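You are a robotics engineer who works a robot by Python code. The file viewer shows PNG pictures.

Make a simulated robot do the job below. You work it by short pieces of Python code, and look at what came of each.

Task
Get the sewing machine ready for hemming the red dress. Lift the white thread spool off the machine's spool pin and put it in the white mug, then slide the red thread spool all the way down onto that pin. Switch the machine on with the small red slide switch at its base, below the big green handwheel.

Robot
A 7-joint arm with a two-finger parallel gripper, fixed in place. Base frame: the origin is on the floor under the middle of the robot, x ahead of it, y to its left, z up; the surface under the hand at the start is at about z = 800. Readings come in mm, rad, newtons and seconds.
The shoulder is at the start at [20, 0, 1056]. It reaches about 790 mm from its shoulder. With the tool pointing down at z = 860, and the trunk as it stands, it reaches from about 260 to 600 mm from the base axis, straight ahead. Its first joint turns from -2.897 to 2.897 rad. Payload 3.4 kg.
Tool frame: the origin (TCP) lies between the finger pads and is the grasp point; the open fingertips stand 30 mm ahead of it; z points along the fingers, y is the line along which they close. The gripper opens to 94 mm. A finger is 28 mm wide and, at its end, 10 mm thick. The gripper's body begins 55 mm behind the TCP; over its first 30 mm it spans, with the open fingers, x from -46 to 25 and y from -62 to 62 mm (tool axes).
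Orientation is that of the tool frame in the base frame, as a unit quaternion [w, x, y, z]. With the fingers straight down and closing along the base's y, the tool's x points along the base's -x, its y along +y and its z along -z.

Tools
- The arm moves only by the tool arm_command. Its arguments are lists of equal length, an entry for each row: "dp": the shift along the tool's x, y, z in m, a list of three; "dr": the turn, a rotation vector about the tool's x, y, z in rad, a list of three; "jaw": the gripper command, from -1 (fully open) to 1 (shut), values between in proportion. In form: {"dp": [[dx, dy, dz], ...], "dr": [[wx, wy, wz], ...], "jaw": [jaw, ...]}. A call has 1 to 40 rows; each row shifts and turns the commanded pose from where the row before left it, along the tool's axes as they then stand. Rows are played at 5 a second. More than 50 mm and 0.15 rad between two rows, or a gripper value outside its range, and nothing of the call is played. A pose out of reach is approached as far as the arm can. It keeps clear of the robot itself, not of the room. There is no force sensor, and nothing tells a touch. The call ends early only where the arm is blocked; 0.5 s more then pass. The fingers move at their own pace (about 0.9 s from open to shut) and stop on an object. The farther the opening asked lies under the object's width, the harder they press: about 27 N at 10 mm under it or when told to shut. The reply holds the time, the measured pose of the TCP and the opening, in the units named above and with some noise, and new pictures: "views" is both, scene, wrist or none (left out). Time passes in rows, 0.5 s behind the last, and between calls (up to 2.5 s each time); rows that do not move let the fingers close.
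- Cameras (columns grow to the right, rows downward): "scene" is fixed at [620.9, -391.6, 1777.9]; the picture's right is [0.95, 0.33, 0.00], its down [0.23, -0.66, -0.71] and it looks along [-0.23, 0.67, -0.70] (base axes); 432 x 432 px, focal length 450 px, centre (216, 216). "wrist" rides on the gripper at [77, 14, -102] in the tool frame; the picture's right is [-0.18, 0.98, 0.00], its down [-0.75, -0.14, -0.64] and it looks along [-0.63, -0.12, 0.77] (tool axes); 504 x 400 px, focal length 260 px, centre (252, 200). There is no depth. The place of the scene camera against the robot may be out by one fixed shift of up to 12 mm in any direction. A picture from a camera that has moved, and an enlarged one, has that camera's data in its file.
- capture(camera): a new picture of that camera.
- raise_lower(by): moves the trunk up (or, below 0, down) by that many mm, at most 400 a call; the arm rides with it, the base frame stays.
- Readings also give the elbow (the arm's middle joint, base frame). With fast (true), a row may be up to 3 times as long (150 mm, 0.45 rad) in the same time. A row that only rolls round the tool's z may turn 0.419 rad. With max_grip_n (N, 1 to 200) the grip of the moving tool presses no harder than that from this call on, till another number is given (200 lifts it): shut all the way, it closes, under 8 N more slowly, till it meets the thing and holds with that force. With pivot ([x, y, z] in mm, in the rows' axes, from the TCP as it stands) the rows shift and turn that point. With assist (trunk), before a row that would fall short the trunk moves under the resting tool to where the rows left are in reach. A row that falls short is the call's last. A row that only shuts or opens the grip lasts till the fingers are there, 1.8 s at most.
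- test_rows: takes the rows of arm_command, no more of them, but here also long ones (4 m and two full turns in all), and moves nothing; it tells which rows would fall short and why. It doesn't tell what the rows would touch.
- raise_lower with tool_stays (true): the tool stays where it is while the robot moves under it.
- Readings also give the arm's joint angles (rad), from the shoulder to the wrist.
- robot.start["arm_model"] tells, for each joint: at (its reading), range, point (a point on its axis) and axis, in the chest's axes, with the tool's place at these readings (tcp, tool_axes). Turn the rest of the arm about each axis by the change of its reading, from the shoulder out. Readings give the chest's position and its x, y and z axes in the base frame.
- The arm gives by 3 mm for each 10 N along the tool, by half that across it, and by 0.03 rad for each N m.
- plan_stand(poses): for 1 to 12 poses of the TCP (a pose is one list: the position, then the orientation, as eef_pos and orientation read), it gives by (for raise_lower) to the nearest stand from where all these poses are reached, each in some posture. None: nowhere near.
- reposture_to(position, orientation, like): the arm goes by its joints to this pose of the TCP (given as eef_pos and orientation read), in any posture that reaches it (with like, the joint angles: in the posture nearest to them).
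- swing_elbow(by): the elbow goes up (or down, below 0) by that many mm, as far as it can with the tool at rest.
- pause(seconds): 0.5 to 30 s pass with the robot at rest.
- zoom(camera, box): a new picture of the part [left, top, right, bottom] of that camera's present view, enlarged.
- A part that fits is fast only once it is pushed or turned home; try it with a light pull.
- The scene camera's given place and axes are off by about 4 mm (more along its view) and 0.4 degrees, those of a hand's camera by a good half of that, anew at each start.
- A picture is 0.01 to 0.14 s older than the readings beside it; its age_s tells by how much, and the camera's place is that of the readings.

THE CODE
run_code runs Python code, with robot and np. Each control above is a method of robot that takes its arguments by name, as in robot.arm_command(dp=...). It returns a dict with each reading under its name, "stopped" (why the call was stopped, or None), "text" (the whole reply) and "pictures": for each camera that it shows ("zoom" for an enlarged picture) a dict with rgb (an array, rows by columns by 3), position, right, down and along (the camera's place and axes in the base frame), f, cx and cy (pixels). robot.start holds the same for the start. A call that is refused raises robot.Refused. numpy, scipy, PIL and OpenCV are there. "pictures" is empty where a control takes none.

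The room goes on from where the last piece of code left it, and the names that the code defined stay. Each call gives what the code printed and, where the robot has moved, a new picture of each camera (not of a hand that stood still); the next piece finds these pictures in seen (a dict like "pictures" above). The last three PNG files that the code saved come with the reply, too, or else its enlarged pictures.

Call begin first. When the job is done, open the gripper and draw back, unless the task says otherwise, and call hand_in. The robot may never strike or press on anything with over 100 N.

Request:
begin()

```text
The code runs in /workdir/runs/start0.
time_s: 0.0
eef_pos: [346.5, 19.1, 1276.2]
orientation: [0.0, 0.0, 1.0, -0.001]
grip_width: 93.8
joint angles: [0.106, 0.194, 0.187, 1.04, -0.106, 1.913, 0.178]
elbow: [113.6, -2.7, 1366.3]
trunk travel left (down, up): [-175.0, 211.0]
chest position: [1.7, 1.7, 1056.1]
chest axes: [[1.0, 0.0, -0.0011], [0.0, 1.0, -0.0007], [0.0011, 0.0007, 1.0]]
at 0 s; pictures: scene, wrist
```

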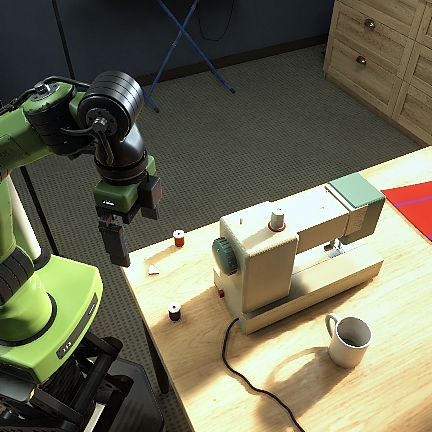

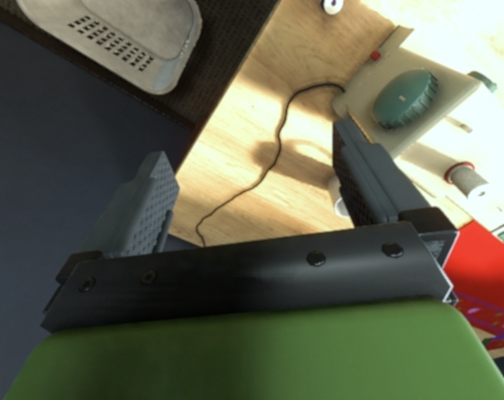

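```python
print(robot.start.keys())
print(robot.start['arm_model'])
for k,v in robot.start['pictures'].items():
    print(k,{a:b for a,b in v.items() if a!='rgb'})
z1=robot.zoom(camera='scene',box=[200,170,320,290])
z2=robot.zoom(camera='scene',box=[130,215,250,335])
z3=robot.zoom(camera='scene',box=[290,280,410,400])
print(z1['text'])
```

```text
dict_keys(['stopped', 'text', 'time_s', 'eef_pos', 'orientation', 'grip_width', 'joint angles', 'elbow', 'trunk travel left (down, up)', 'chest position', 'chest axes', 'pictures', 'arm_model'])
{'at': [0.10577, 0.19408, 0.18605, 1.03934, -0.10699, 1.91306, 0.17767], 'range': [[-2.86234, 2.86234], [-1.46608, 2.05949], [-2.56563, 2.56563], [0.03491, 2.56563], [-1.46608, 1.46608], [-2.00713, 2.00713], [-3.00197, 3.00197]], 'point': [[19.0, -0.7, -153.5], [18.8, -0.8, 0.8], [37.3, -2.8, 95.6], [114.0, -4.7, 310.2], [276.8, 4.4, 404.7], [343.3, 16.3, 428.9], [343.4, 16.3, 358.9]], 'axis': [[0.0011, 0.0007, -1.0], [0.1056, 0.9944, 0.0009], [0.1907, -0.0211, 0.9814], [-0.0768, 0.9964, 0.0363], [0.3315, 0.0599, -0.9415], [-0.1768, 0.9842, 0.0003], [0.0012, 0.0006, -1.0]], 'slides': [False, False, False, False, False, False, False], 'tcp': [343.6, 16.4, 223.9], 'tool_axes': [[-1.0, -0.0001, -0.0012], [-0.0001, 1.0, 0.0006], [0.0012, 0.0006, -1.0]]}
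scene {'position': array([ 620.9, -391.6, 1777.9]), 'right': array([0.9454, 0.326 , 0.    ]), 'down': array([ 0.2283, -0.662 , -0.7139]), 'along': array([-0.2327,  0.6749, -0.7003]), 'f': 450.0, 'cx': 216.0, 'cy': 216.0, 'age_s': 0.019}
wrist {'position': array([ 269.8,   33.4, 1380.4]), 'right': array([ 1.852e-01,  9.827e-01, -1.000e-04]), 'down': array([ 0.7532, -0.1419,  0.6422]), 'along': array([ 0.6311, -0.1191, -0.7665]), 'f': 260.2, 'cx': 252.0, 'cy': 200.0, 'age_s': 0.02}
3.60 times; it has an f, cx and cy of its own
at 0 s; pictures: 002_zoom.png, 003_zoom.png, 004_zoom.png
```

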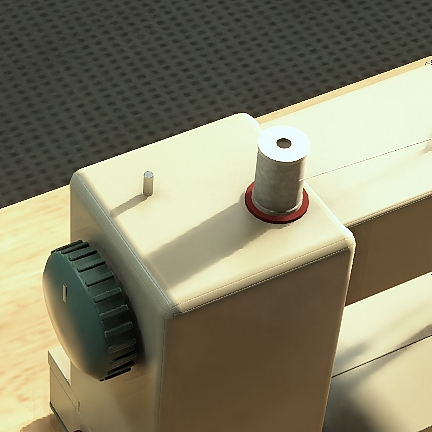

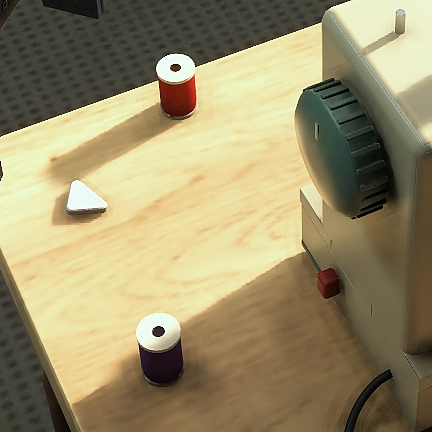

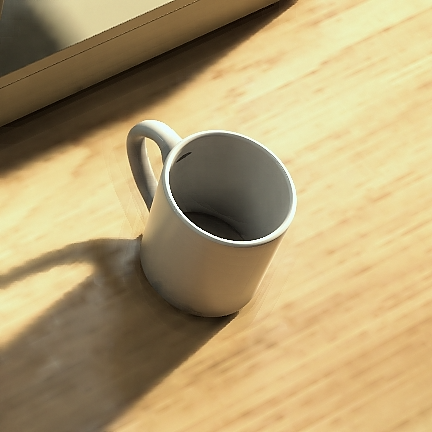

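```python
from scipy.spatial.transform import Rotation as Rot
from PIL import Image, ImageDraw
import cv2
def ray(p,u,v):
    d=np.array(p['along'])+np.array(p['right'])*(u-p['cx'])/p['f']+np.array(p['down'])*(v-p['cy'])/p['f']
    return np.array(p['position'],float),d/np.linalg.norm(d)
def atz(p,u,v,z):
    o,d=ray(p,u,v); return o+d*(z-o[2])/d[2]
def proj(p,X):
    d=np.array(X,float)-p['position']
    return np.array([p['cx']+p['f']*d@p['right']/(d@p['along']),p['cy']+p['f']*d@p['down']/(d@p['along'])])
def tri(obs):
    A=np.zeros((3,3));b=np.zeros(3);rs=[]
    for p,u,v in obs:
        o,d=ray(p,u,v);M=np.eye(3)-np.outer(d,d);A+=M;b+=M@o;rs.append((o,M))
    X=np.linalg.solve(A,b)
    return X,[round(float(np.linalg.norm(M@(X-o))),2) for o,M in rs]
np.set_printoptions(precision=3,suppress=True)
S0=robot.start['pictures']['scene'];W0=robot.start['pictures']['wrist']
Z1=z1['pictures']['zoom'];Z2=z2['pictures']['zoom'];Z3=z3['pictures']['zoom']
print('white top',tri([(Z1,284,143),(W0,481,190)]))
print('switch',tri([(Z2,327,282),(W0,375,56)]))
print('purple',tri([(Z2,159,331),(W0,333,3)]))
print('wheel',tri([(Z2,317,130),(W0,402,98)]))
print('winder',tri([(Z1,148,174),(W0,470,130)]))
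print('red base',atz(Z2,179,108,800),'purple base',atz(Z2,163,372,800),'mug base',atz(Z3,195,270,800))
Image.fromarray(W0['rgb']).resize((1260,1000),Image.LANCZOS).save('w.png')
Image.fromarray(S0['rgb']).resize((1080,1080),Image.LANCZOS).save('s.png')
```

```text
white top (array([ 523.071,  287.077, 1124.809]), [8.02, 8.02])
switch (array([413.701, 235.977, 855.901]), [4.72, 4.72])
purple (array([321.404, 158.028, 863.309]), [4.05, 4.05])
wheel (array([ 416.916,  202.744, 1049.989]), [5.95, 5.95])
winder (array([ 448.57 ,  264.326, 1098.867]), [6.71, 6.71])
red base [235.4   402.396 800.   ] purple base [318.98 169.37 800.  ] mug base [734.622 206.584 800.   ]
at 0 s; pictures: w.png, s.png
```

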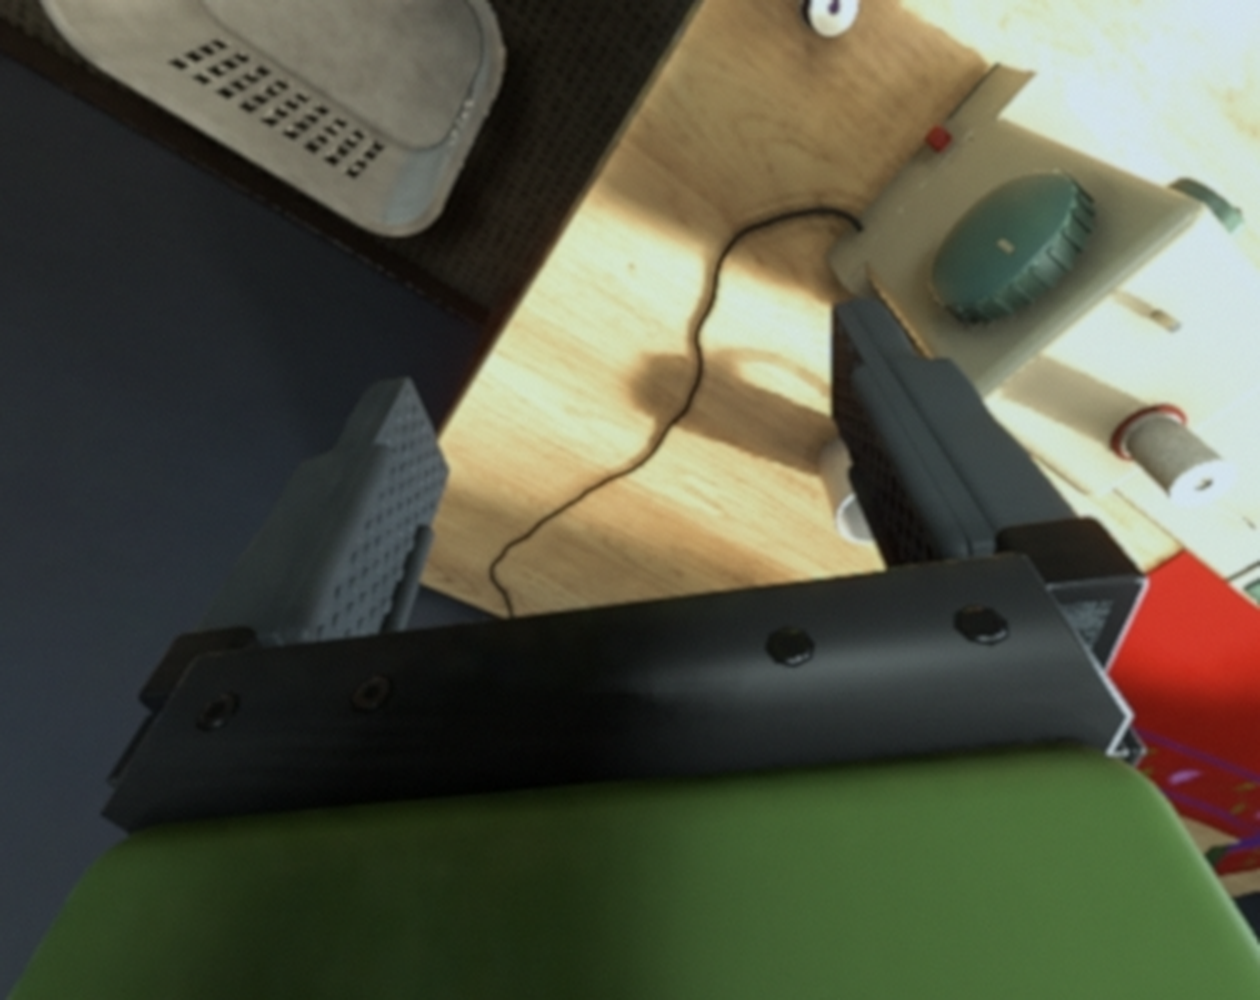

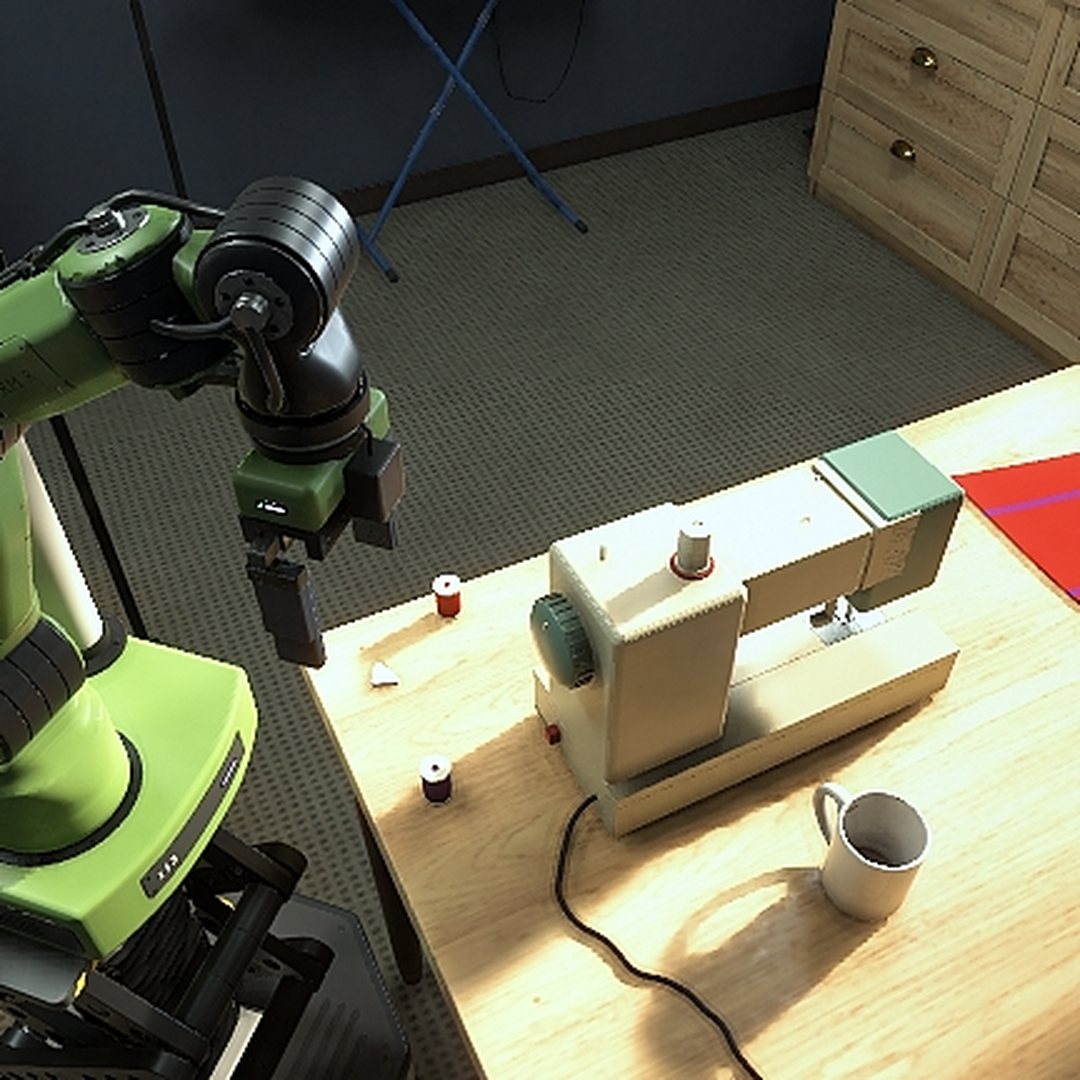

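```python
from scipy.optimize import least_squares
AM=robot.start['arm_model']
q0=np.array(AM['at']);PT=np.array(AM['point']);AX=np.array(AM['axis']);AX/=np.linalg.norm(AX,axis=1)[:,None]
RNG=np.array(AM['range']);TCP0=np.array(AM['tcp']);TA0=Rot.from_matrix(np.array(AM['tool_axes']).T).as_matrix()
def fk(q,chest=np.array([1.7,1.7,1056.1]),full=False):
    R=np.eye(3);t=np.zeros(3);pts=[]
    for i in range(7):
        pts.append(R@PT[i]+t+chest)
        Ri=Rot.from_rotvec(AX[i]*(q[i]-q0[i])).as_matrix()
        t=t+R@(PT[i]-Ri@PT[i]);R=R@Ri
    if full: return R@TCP0+t+chest,R@TA0,np.array(pts)
    return R@TCP0+t+chest,R@TA0
def ik(p,R,cz,qi,w=0.0):
    ch=np.array([1.7,1.7,cz]);qi=np.clip(qi,RNG[:,0]+.021,RNG[:,1]-.021)
    def f(q):
        a,B=fk(q,ch);return np.r_[a-p,200*Rot.from_matrix(B@R.T).as_rotvec(),(0.3+w)*(q-qi)]
    r=least_squares(f,qi,bounds=(RNG[:,0]+.02,RNG[:,1]-.02))
    return r.x,np.linalg.norm(r.fun[:6])
def Rtool(yaw,tilt,roll=0):
    # yaw: azimuth (deg) the fingers lean toward; tilt from straight down; roll about tool z
    R0=np.diag([-1.,1,-1])
    return Rot.from_euler('z',yaw,degrees=True).as_matrix()@Rot.from_euler('y',-tilt,degrees=True).as_matrix()@R0@Rot.from_euler('z',roll,degrees=True).as_matrix()
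def quat(R):
    x,y,z,w=Rot.from_matrix(R).as_quat();return [float(w),float(x),float(y),float(z)]
def Rq(q): return Rot.from_quat([q[1],q[2],q[3],q[0]]).as_matrix()
print(Rtool(0,45))
for z in (880,890,900,910): print(z,atz(Z3,232,186,z),np.linalg.norm(atz(Z3,297,200,z)-atz(Z3,166,172,z)))
for v in (265,275): print(atz(Z3,195,v,800))
print('cam in scene',proj(S0,W0['position'])*2.5, proj(S0,robot.start['eef_pos'])*2.5)
for nm,(u,v) in dict(a=(618,833),b=(956,680),c=(535,708),d=(305,670),e=(478,1078)).items(): print(nm,atz(S0,u/2.5,v/2.5,800))
for nm,(u,v) in dict(a=(620,643),b=(747,592),c=(553,545),d=(672,503),e=(962,490),f=(892,433)).items(): print(nm,atz(S0,u/2.5,v/2.5,1080))
for tilt in (0,20,30,45,60,75,90):
    print(tilt,[robot.plan_stand(poses=[list(p)+quat(Rtool(y,tilt))]).get('by') for p,y in (([523,287,1110],29),([523,287,1190],29),([730,205,900],16),([240,400,830],60))])
```

```text
[[-0.707  0.     0.707]
 [ 0.     1.     0.   ]
 [-0.707  0.    -0.707]]
880 [739.602 223.09  880.   ] 80.2983184622764
890 [738.28  216.244 890.   ] 79.40402824663684
900 [736.958 209.399 900.   ] 78.50973803099728
910 [735.636 202.553 910.   ] 77.61544781535771
[734.144 210.194 800.   ]
[735.097 202.991 800.   ]
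cam in scene [203.701 404.822] [336.034 578.403]
a [502.068 187.802 800.   ]
b [800.953 492.027 800.   ]
c [375.114 304.753 800.   ]
d [116.454 270.878 800.   ]
e [456.033 -72.095 800.   ]
a [ 489.125  189.456 1080.   ]
b [ 575.033  278.687 1080.   ]
c [ 401.888  278.772 1080.   ]
d [ 487.592  366.212 1080.   ]
e [ 737.587  471.27  1080.   ]
f [ 666.578  535.253 1080.   ]
0 [None, None, None, 0.0]
20 [200.0, 200.0, None, 0.0]
30 [200.0, 200.0, None, 0.0]
45 [100.0, 100.0, None, 0.0]
60 [0.0, 0.0, None, 0.0]
75 [0.0, 0.0, -100.0, 0.0]
90 [0.0, 0.0, -100.0, 0.0]
at 0 s; pictures: scene, wrist
```

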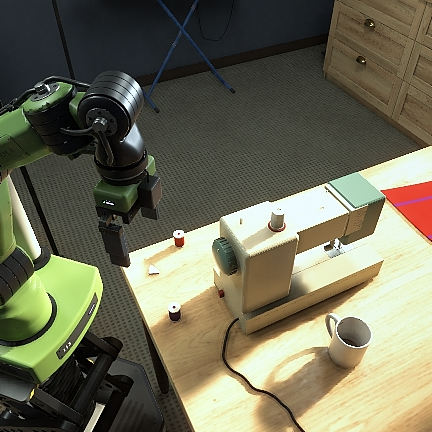

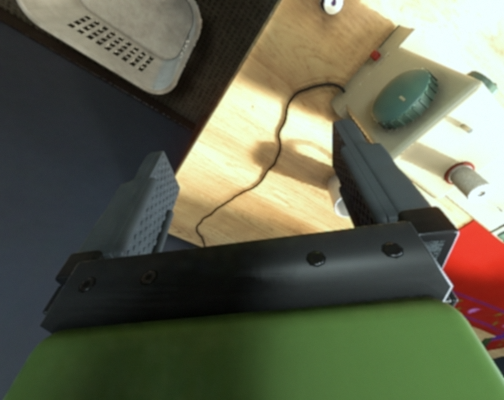

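```python
zg=robot.zoom(camera='scene',box=[60,135,200,275])['pictures']['zoom']
im=Image.fromarray(zg['rgb']).resize((1080,1080),Image.LANCZOS);d=ImageDraw.Draw(im)
P=np.array(robot.start['eef_pos']);R=Rq(robot.start['orientation'])
def mark(d,p,X,s,col='yellow',t=''):
    u,v=proj(p,X)*s;d.ellipse([u-4,v-4,u+4,v+4],outline=col);d.text((u+6,v),t,fill=col)
for t in ([0,0,0],[0,47,30],[0,-47,30],[77,14,-102],[-46,62,-55],[-46,-62,-55],[25,62,-55],[25,-62,-55],[0,0,-135],[0,0,-205]):
    mark(d,zg,P+R@np.array(t),2.5,t=str(t))
im.save('g.png')
```

```text
at 0 s; pictures: g.png
```

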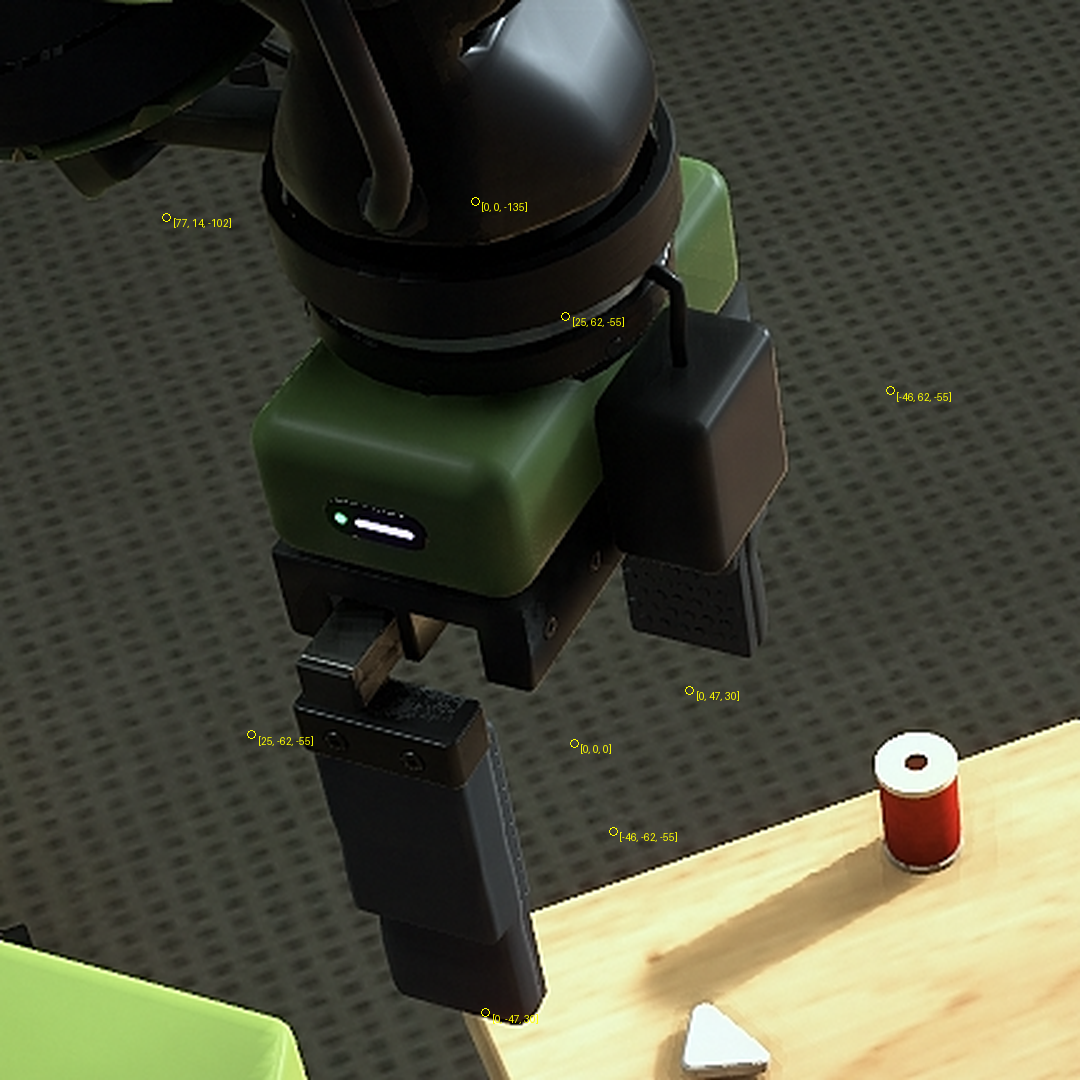

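```python
ST={'last':robot.start,'jaw':-1.0}
def cur():
    r=ST['last'];return np.array(r['eef_pos'],float),Rq(r['orientation'])
def rows_to(wps,start=None,step=25.,astep=0.10):
    P,R=start if start is not None else cur()
    dp=[];dr=[];poses=[]
    for P1,R1 in wps:
        P1=np.array(P1,float)
        rv=Rot.from_matrix(R.T@R1).as_rotvec()
        n=int(max(1,np.ceil(np.linalg.norm(P1-P)/step),np.ceil(np.linalg.norm(rv)/astep)))
        d=(P1-P)/n
        for i in range(n):
            dp.append((R.T@d/1000).tolist());dr.append((rv/n).tolist())
            R=R@Rot.from_rotvec(rv/n).as_matrix();P=P+d;poses.append((P,R))
    return dp,dr,poses
def show(r):
    print('pos',r['eef_pos'],'q',r['orientation'],'w',r['grip_width'],'J',r['joint angles'],'elb',r['elbow'],'chest',r['chest position'][2],'stop',r['stopped'])
def go(wps,jaw=None,step=25.,astep=0.10,views=None,start=None,**kw):
    if jaw is not None: ST['jaw']=jaw
    dp,dr,poses=rows_to(wps,start=start,step=step,astep=astep)
    for i in range(0,len(dp),40):
        a=dict(dp=dp[i:i+40],dr=dr[i:i+40],jaw=[ST['jaw']]*len(dp[i:i+40]),**kw)
        if views and i+40>=len(dp): a['views']=views
        r=robot.arm_command(**a);ST['last']=r
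        if r['stopped']: print(r['text']);break
    show(r);return r
def test(wps,**k):
    dp,dr,_=rows_to(wps,**k)
    print(len(dp),robot.test_rows(dp=dp,dr=dr,jaw=[ST['jaw']]*len(dp))['text'])
def trunk(by,**k):
    r=robot.raise_lower(by=by,**k);ST['last']=r;show(r);return r
def wait(s=0.5):
    r=robot.pause(seconds=s);ST['last']=r;return r
r=trunk(130,tool_stays=True)
test([([400,215,1240],Rtool(29,25))])
```

```text
pos [346.2, 17.9, 1276.8] q [0.0, 0.0, 1.0, -0.001] w 93.8 J [-0.262, 0.105, -0.262, 1.67, -0.131, 1.368, 0.129] elb [87.9, 10.4, 1502.3] chest 1183.0 stop None
9 every row is in reach
at 3 s; pictures: scene, wrist
```

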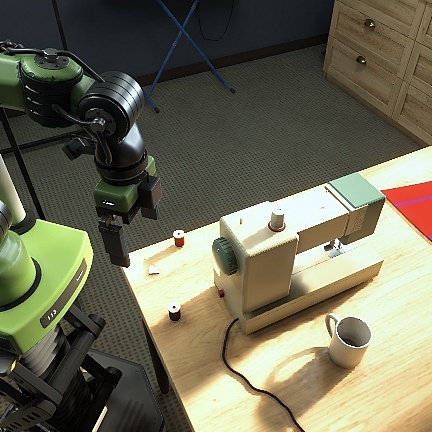

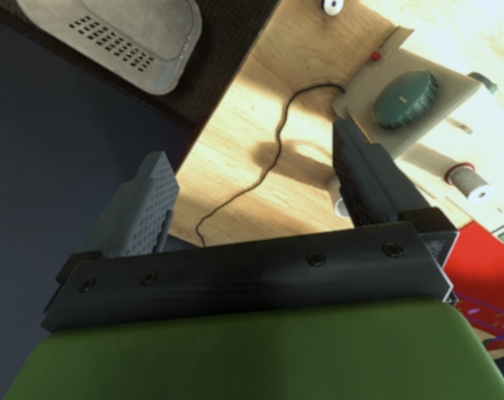

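```python
V={}
def snap(name,scale=2.5,save=True):
    r=robot.capture(camera='wrist');p=r['pictures']['wrist'];p=dict(p)
    p['P']=np.array(r['eef_pos'],float) if 'eef_pos' in r else cur()[0]
    p['R']=Rq(r['orientation']) if 'orientation' in r else cur()[1]
    V[name]=p
    if save: Image.fromarray(p['rgb']).resize((int(504*scale),int(400*scale)),Image.LANCZOS).save(name+'.png')
    return p
go([([430,235,1210],Rtool(29,20))])
p=snap('a');print({k:v for k,v in p.items() if k!='rgb'})
```

```text
pos [428.9, 235.5, 1211.3] q [0.167, -0.247, 0.954, 0.045] w 93.8 J [-0.564, 0.37, -0.068, 1.588, -0.044, 0.834, 0.037] elb [148.2, 77.4, 1472.8] chest 1182.5 stop None
{'position': array([ 328.3,  195.2, 1281.8]), 'right': array([-0.326,  0.943,  0.066]), 'down': array([0.498, 0.112, 0.86 ]), 'along': array([ 0.803,  0.313, -0.507]), 'f': 260.2, 'cx': 252.0, 'cy': 200.0, 'age_s': 0.016, 'P': array([ 428.9,  235.5, 1211.3]), 'R': array([[-0.822, -0.486,  0.296],
       [-0.456,  0.874,  0.168],
       [-0.341,  0.003, -0.94 ]])}
at 6 s; pictures: scene, wrist, a.png
```

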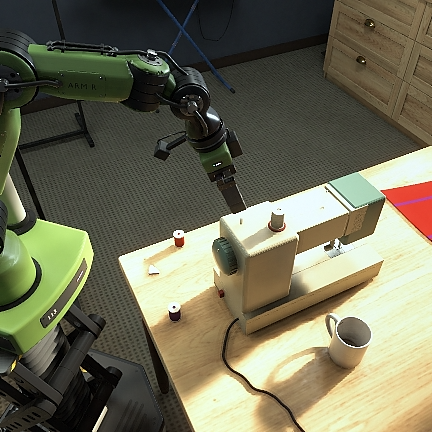

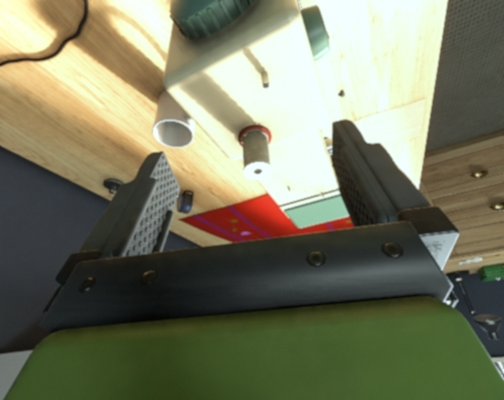

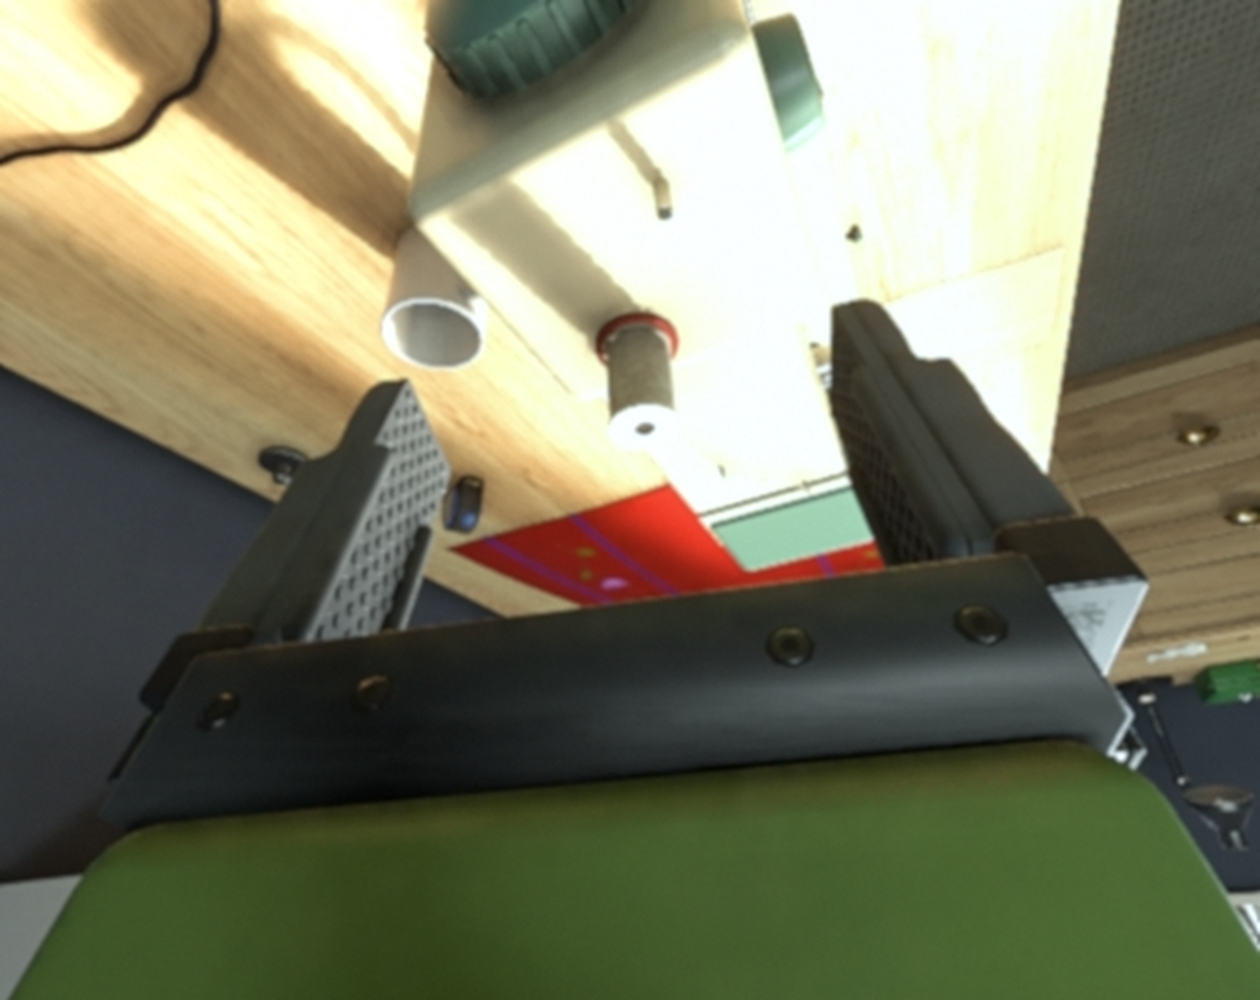

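```python
def wz(name,X,half=42,cam='wrist',save=True):
    p=robot.capture(camera=cam)['pictures'][cam]
    u,v=proj(p,X);H,W=p['rgb'].shape[:2]
    hw=half*W/H
    u=min(max(u,hw),W-hw);v=min(max(v,half),H-half)
    r=robot.zoom(camera=cam,box=[int(round(u-hw)),int(round(v-half)),int(round(u+hw)),int(round(v+half))])
    z=dict(r['pictures']['zoom']);z['P'],z['R']=cur();V[name]=z
    if save: Image.fromarray(z['rgb']).save(name+'.png')
    return z
def montage(names,fn,s=1):
    ims=[Image.fromarray(V[n]['rgb']) for n in names]
    ims=[i.resize((int(i.width*s),int(i.height*s)),Image.LANCZOS) for i in ims]
    M=Image.new('RGB',(sum(i.width for i in ims),max(i.height for i in ims)));x=0
    for i in ims: M.paste(i,(x,0));x+=i.width
    M.save(fn)
WS=np.array([523,287,1110.])
wz('a1',WS,save=False);wz('a2',[736,207,900],half=34,save=False)
go([([490,190,1200],Rtool(50,20))]);snap('b',save=False)
wz('b1',WS,save=False);wz('b2',[736,207,900],half=34,save=False)
go([([430,330,1200],Rtool(0,20))]);snap('c',save=False)
wz('c1',WS,save=False)
montage(['a1','b1','c1'],'m1.png');montage(['a2','b2'],'m2.png');montage(['b','c'],'m3.png',1.5)
print(V['a1']['rgb'].shape,V['a1']['f'],V['a1']['cx'],V['a1']['cy'])
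```

```text
pos [489.4, 189.4, 1202.4] q [0.159, -0.416, 0.893, 0.071] w 93.8 J [-0.288, 0.525, -0.065, 1.377, -0.387, 0.913, -0.29] elb [204.9, 52.8, 1445.3] chest 1182.5 stop None
pos [429.3, 330.0, 1200.2] q [0.175, 0.003, 0.985, -0.001] w 93.8 J [-0.885, 0.634, -0.108, 1.194, 0.375, 1.037, 0.459] elb [159.4, 165.4, 1422.4] chest 1183.9 stop None
(400, 504, 3) 1237.0 199.7 385.4
at 10 s; pictures: scene, wrist, m1.png, m2.png, m3.png
```

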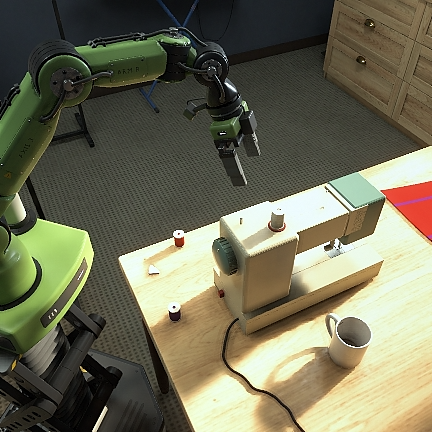

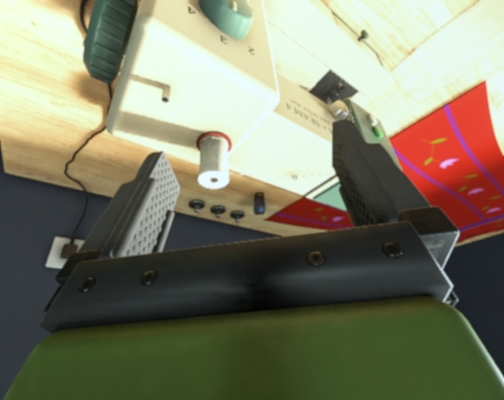

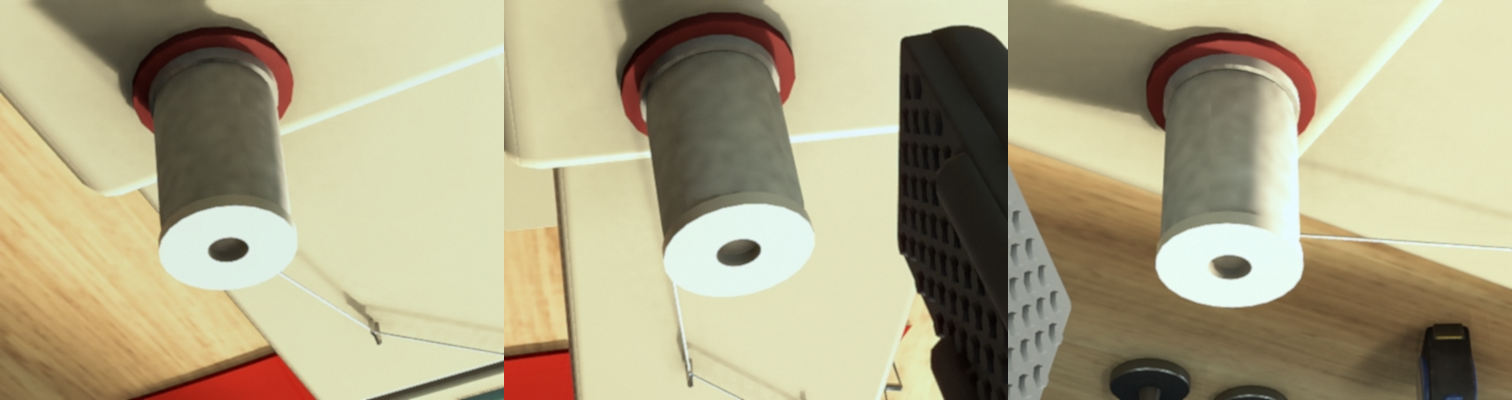

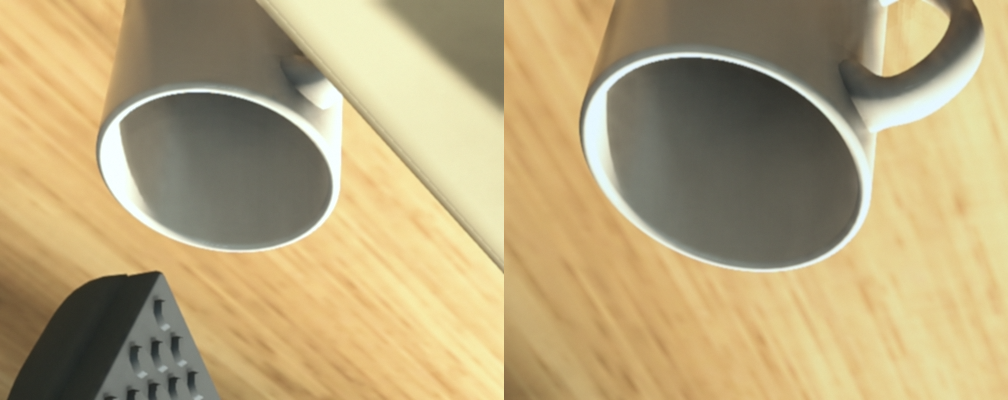

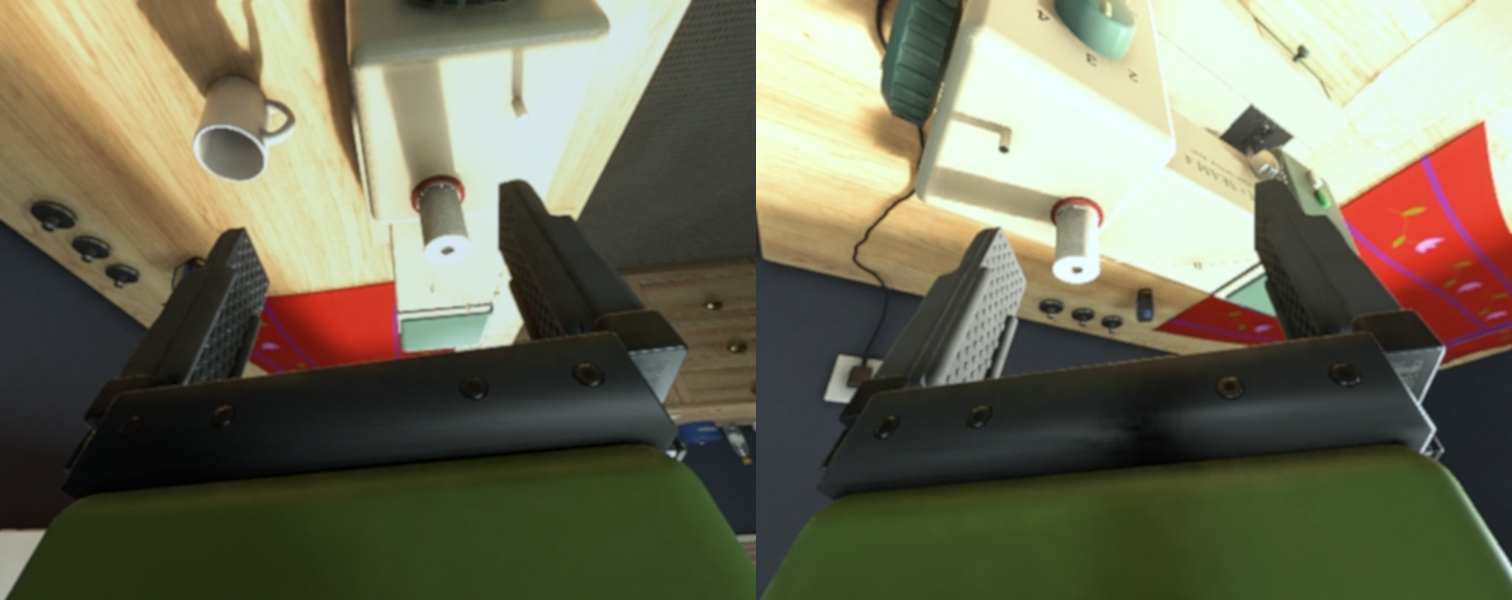

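```python
X,e=tri([(V['a1'],228,249.5),(V['b1'],234.5,252.5),(V['c1'],222,266.5)]);print('hole',X,e);WT=X
for n,a,b in (('a1',(159,254),(297,240)),('b1',(160,264),(311,238)),('c1',(148,264),(295,267))):
    print(np.linalg.norm(atz(V[n],*a,X[2])-atz(V[n],*b,X[2])))
for n,a,b in (('a1',(208,251),(249,248)),('b1',(212,255),(257,250)),('c1',(201,266),(243,267))):
    print('hole d',np.linalg.norm(atz(V[n],*a,X[2])-atz(V[n],*b,X[2])))
print('felt',tri([(V['a1'],213,88),(V['b1'],204,81),(V['c1'],223,94)]))
print('mug',tri([(V['a2'],218,168),(V['b2'],222,159)]))
print('winder',tri([(V['a'],665/2.5,213/2.5),(V['b'],520/1.5,112/1.5),(V['c'],(1004-756)/1.5,149/1.5)]))
print('corner A',tri([(V['a'],416/2.5,217/2.5),(V['b'],355/1.5,64/1.5),(V['c'],(919-756)/1.5,195/1.5)]))
print('corner C',tri([(V['a'],745/2.5,35/2.5),(V['b'],607/1.5,30/1.5)]))
print('scene offs',proj(Z1,WT), 'obs 284,143')
```

```text
hole [ 524.38   280.24  1124.545] [1.08, 1.19, 0.18]
29.305630499411894
29.587146465579867
29.737251399102682
hole d 8.717237012563183
hole d 8.828852446245874
hole d 8.507132209063034
felt (array([ 523.866,  280.202, 1078.45 ]), [1.13, 1.47, 0.37])
mug (array([729.584, 194.824, 896.42 ]), [0.94, 0.94])
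winder (array([ 451.633,  262.413, 1090.14 ]), [1.05, 0.7, 0.54])
corner A (array([ 488.609,  184.349, 1073.481]), [0.17, 3.33, 3.26])
corner C (array([ 404.486,  273.152, 1068.294]), [1.51, 1.51])
scene offs [279.349 164.97 ] obs 284,143
at 10 s; pictures: none, as the robot has not moved
```

```python
r=ST['last'];print('fk check',fk(np.array(r['joint angles']),np.array(r['chest position']))[0],r['eef_pos'])
# scene camera shift from common points
WD=np.array([451.6,262.4,1090.1])
def f(s):
    Z=dict(Z1);Z['position']=Z1['position']+s
    return np.r_[proj(Z,WT)-[284,143],proj(Z,WD)-[148,174],0.3*s]
SH=least_squares(f,np.zeros(3));print(SH.x,SH.fun);SH=SH.x
def sc(p):
    Z=dict(p);Z['position']=p['position']+SH;return Z
print('mug',tri([(V['a2'],218,168),(V['b2'],222,159),(sc(Z3),232,186)]))
CA=np.array([490,180.]);UU=np.array([.707,.707]);VV=np.array([-.707,.707])
def dmach(X):
    d=X[:2]-CA;u=d@UU;v=d@VV
    return np.linalg.norm([max(-u,0,u-400),max(-v,0,v-130),max(X[2]-1078,0)])
def armclear(q,cz):
    a,B,pts=fk(q,np.array([1.7,1.7,cz]),True)
    ch=[pts[3],pts[4],pts[5],a-B[:,2]*55]
    return [round(min(dmach(ch[i]+(ch[i+1]-ch[i])*t) for t in np.linspace(0,1,12))) for i in range(3)]
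MUG=np.array([731,197,896.])
for tilt in (45,50,55,60,65):
  for yaw in (15,25,35):
    R=Rtool(yaw,tilt);corner=np.array([14,0,30.])
    P=MUG+[0,0,-12]-R@corner
    out=[]
    for cz in (980,1030,1080,1130):
        q,e=ik(P,R,cz,np.array([-.2,1.2,0,.6,0,.6,0]))
        out.append((cz,round(e,1),round(q[3],2),armclear(q,cz)))
    print(tilt,yaw,P.round(),out)
```

```text
fk check [ 429.073  330.498 1203.652] [429.3, 330.0, 1200.2]
[  1.195  -7.807 -11.014] [-1.672 -1.174  1.649  1.921  0.358 -2.342 -3.304]
mug (array([735.829, 196.512, 891.578]), [2.74, 0.8, 3.25])
45 15 [720. 194. 915.] [(980, np.float64(2.4), np.float64(0.24), [47, 47, 79]), (1030, np.float64(0.0), np.float64(0.39), [47, 47, 80]), (1080, np.float64(0.0), np.float64(0.4), [47, 47, 80]), (1130, np.float64(1.7), np.float64(0.24), [47, 47, 79])]
45 25 [721. 192. 915.] [(980, np.float64(4.5), np.float64(0.24), [72, 72, 102]), (1030, np.float64(0.9), np.float64(0.24), [72, 73, 104]), (1080, np.float64(0.7), np.float64(0.24), [72, 73, 104]), (1130, np.float64(4.0), np.float64(0.24), [72, 73, 102])]
45 35 [722. 191. 915.] [(980, np.float64(10.9), np.float64(0.24), [94, 95, 122]), (1030, np.float64(7.6), np.float64(0.24), [94, 96, 125]), (1080, np.float64(7.5), np.float64(0.24), [94, 96, 125]), (1130, np.float64(10.9), np.float64(0.24), [94, 95, 122])]
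50 15 [717. 193. 914.] [(980, np.float64(0.0), np.float64(0.67), [46, 46, 73]), (1030, np.float64(0.0), np.float64(0.73), [46, 46, 73]), (1080, np.float64(0.0), np.float64(0.71), [46, 46, 73]), (1130, np.float64(0.0), np.float64(0.63), [46, 46, 73])]
50 25 [718. 191. 914.] [(980, np.float64(0.0), np.float64(0.6), [84, 84, 100]), (1030, np.float64(0.0), np.float64(0.66), [84, 84, 100]), (1080, np.float64(0.0), np.float64(0.65), [85, 84, 100]), (1130, np.float64(0.0), np.float64(0.55), [84, 84, 100])]
50 35 [720. 189. 914.] [(980, np.float64(0.0), np.float64(0.28), [108, 110, 129]), (1030, np.float64(0.0), np.float64(0.39), [117, 117, 129]), (1080, np.float64(0.0), np.float64(0.35), [116, 117, 129]), (1130, np.float64(1.6), np.float64(0.24), [101, 103, 127])]
55 15 [715. 193. 913.] [(980, np.float64(0.0), np.float64(0.87), [48, 46, 66]), (1030, np.float64(0.0), np.float64(0.89), [47, 46, 66]), (1080, np.float64(0.0), np.float64(0.87), [46, 46, 66]), (1130, np.float64(0.0), np.float64(0.79), [46, 46, 66])]
55 25 [716. 190. 913.] [(980, np.float64(0.0), np.float64(0.82), [88, 85, 95]), (1030, np.float64(0.0), np.float64(0.85), [88, 85, 95]), (1080, np.float64(0.0), np.float64(0.82), [88, 86, 95]), (1130, np.float64(0.0), np.float64(0.73), [88, 86, 95])]
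55 35 [717. 188. 913.] [(980, np.float64(0.0), np.float64(0.62), [127, 122, 126]), (1030, np.float64(0.0), np.float64(0.65), [127, 122, 126]), (1080, np.float64(0.0), np.float64(0.61), [126, 123, 126]), (1130, np.float64(0.0), np.float64(0.45), [126, 122, 126])]
60 15 [713. 192. 911.] [(980, np.float64(0.0), np.float64(1.0), [51, 46, 60]), (1030, np.float64(0.0), np.float64(1.01), [50, 46, 60]), (1080, np.float64(0.0), np.float64(0.97), [49, 46, 60]), (1130, np.float64(0.0), np.float64(0.89), [48, 46, 60])]
60 25 [714. 189. 911.] [(980, np.float64(0.0), np.float64(0.96), [93, 86, 91]), (1030, np.float64(0.0), np.float64(0.97), [92, 87, 91]), (1080, np.float64(0.0), np.float64(0.93), [92, 87, 91]), (1130, np.float64(0.0), np.float64(0.83), [92, 87, 91])]
60 35 [715. 186. 911.] [(980, np.float64(0.0), np.float64(0.79), [134, 124, 125]), (1030, np.float64(0.0), np.float64(0.8), [134, 124, 125]), (1080, np.float64(0.0), np.float64(0.75), [134, 124, 125]), (1130, np.float64(0.0), np.float64(0.61), [134, 124, 125])]
65 15 [710. 191. 909.] [(980, np.float64(0.0), np.float64(1.1), [55, 46, 55]), (1030, np.float64(0.0), np.float64(1.1), [53, 46, 55]), (1080, np.float64(0.0), np.float64(1.05), [51, 46, 55]), (1130, np.float64(0.0), np.float64(0.95), [50, 46, 55])]
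65 25 [712. 188. 909.] [(980, np.float64(0.0), np.float64(1.06), [98, 87, 88]), (1030, np.float64(0.0), np.float64(1.05), [97, 87, 88]), (1080, np.float64(0.0), np.float64(1.0), [97, 87, 88]), (1130, np.float64(0.0), np.float64(0.9), [97, 88, 88])]
65 35 [714. 185. 909.] [(980, np.float64(0.0), np.float64(0.9), [140, 124, 124]), (1030, np.float64(0.0), np.float64(0.89), [140, 124, 124]), (1080, np.float64(0.0), np.float64(0.82), [141, 124, 124]), (1130, np.float64(0.0), np.float64(0.68), [141, 124, 124])]
at 10 s; pictures: none, as the robot has not moved
```

```python
RG=Rtool(32,42)
PG=np.array([524.3,280.2,1100.])-RG@np.array([14,0,30.])+np.array([np.cos(np.radians(32)),np.sin(np.radians(32)),0])*2
print(PG)
wp=[([470,270,1215],Rtool(25,35)),(PG+[0,0,50],RG)]
test(wp)
go(wp,jaw=-0.2)
wait(0.5)
snap('d',save=False);wz('d1',WS+[0,-7,0],half=60,save=False)
wz('ds',WS+[0,-7,30],half=45,cam='scene',save=False)
montage(['d1'],'m1.png',2);montage(['ds'],'m2.png',2)
```

```text
[ 517.796  276.136 1131.662]
9 every row is in reach
pos [518.7, 275.8, 1180.8] q [0.343, -0.262, 0.896, 0.104] w 56.0 J [-0.553, 0.545, -0.145, 1.593, -0.161, 0.267, -0.007] elb [187.9, 97.6, 1447.1] chest 1185.1 stop None
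at 13 s; pictures: scene, wrist, m1.png, m2.png
```

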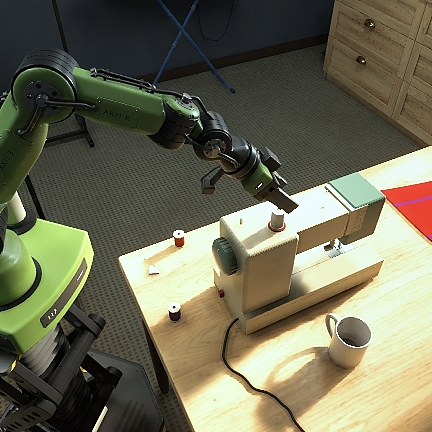

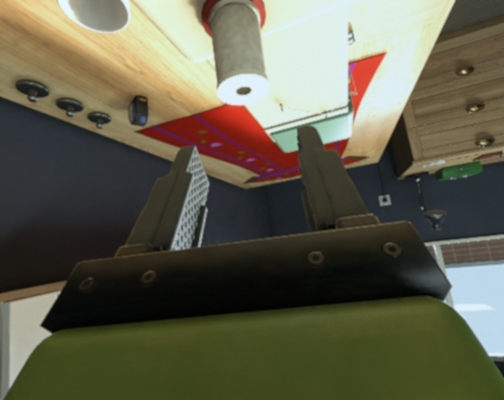

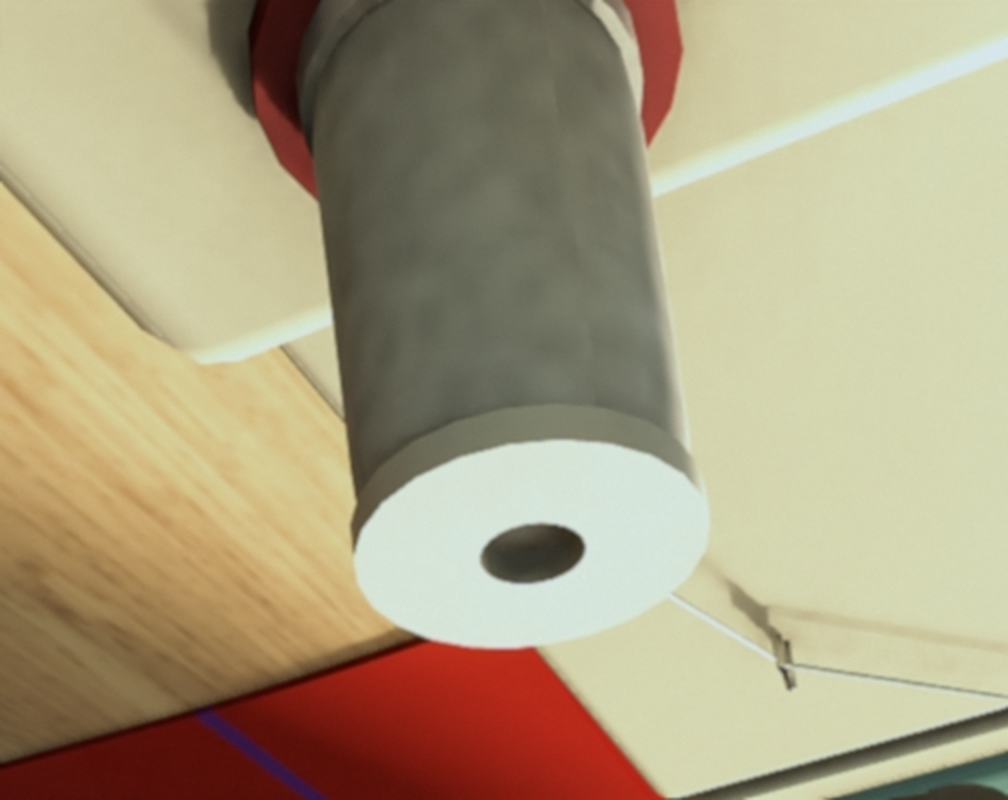

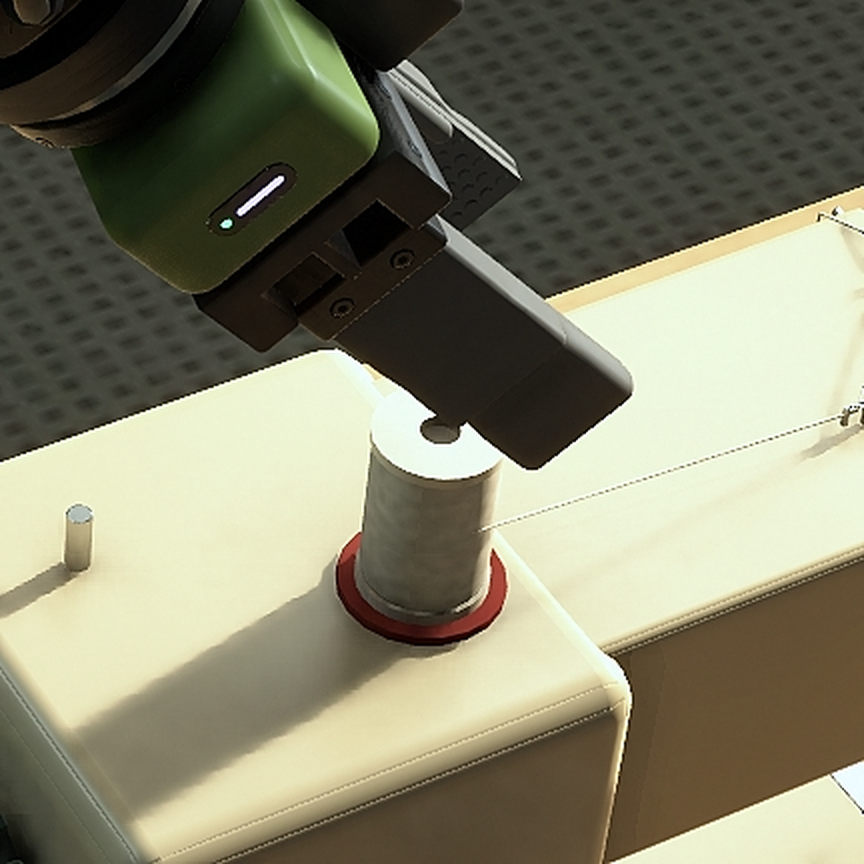

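```python
print(tri([(V['a1'],228,249.5),(V['b1'],234.5,252.5),(V['c1'],222,266.5),(V['d1'],266.3,276.5)]))
print(proj(V['d1'],WT))
P,R=cur()
z=wz('ft',P+R@np.array([0,0,20]),half=70,save=False)
im=Image.fromarray(z['rgb']).resize((1512,1200),Image.LANCZOS);d=ImageDraw.Draw(im)
w=ST['last']['grip_width']/2
for sx in (-14,14):
  for sy in (-w,w,-w-10,w+10):
    for sz in (30,0):
        mark(d,z,P+R@np.array([sx,sy,sz]),3,t=f'{sx},{sy:.0f},{sz}')
im.save('f.png')
```

```text
(array([ 524.23 ,  280.425, 1124.228]), [0.79, 1.48, 0.45, 1.05])
[262.106 284.766]
at 13 s; pictures: f.png
```

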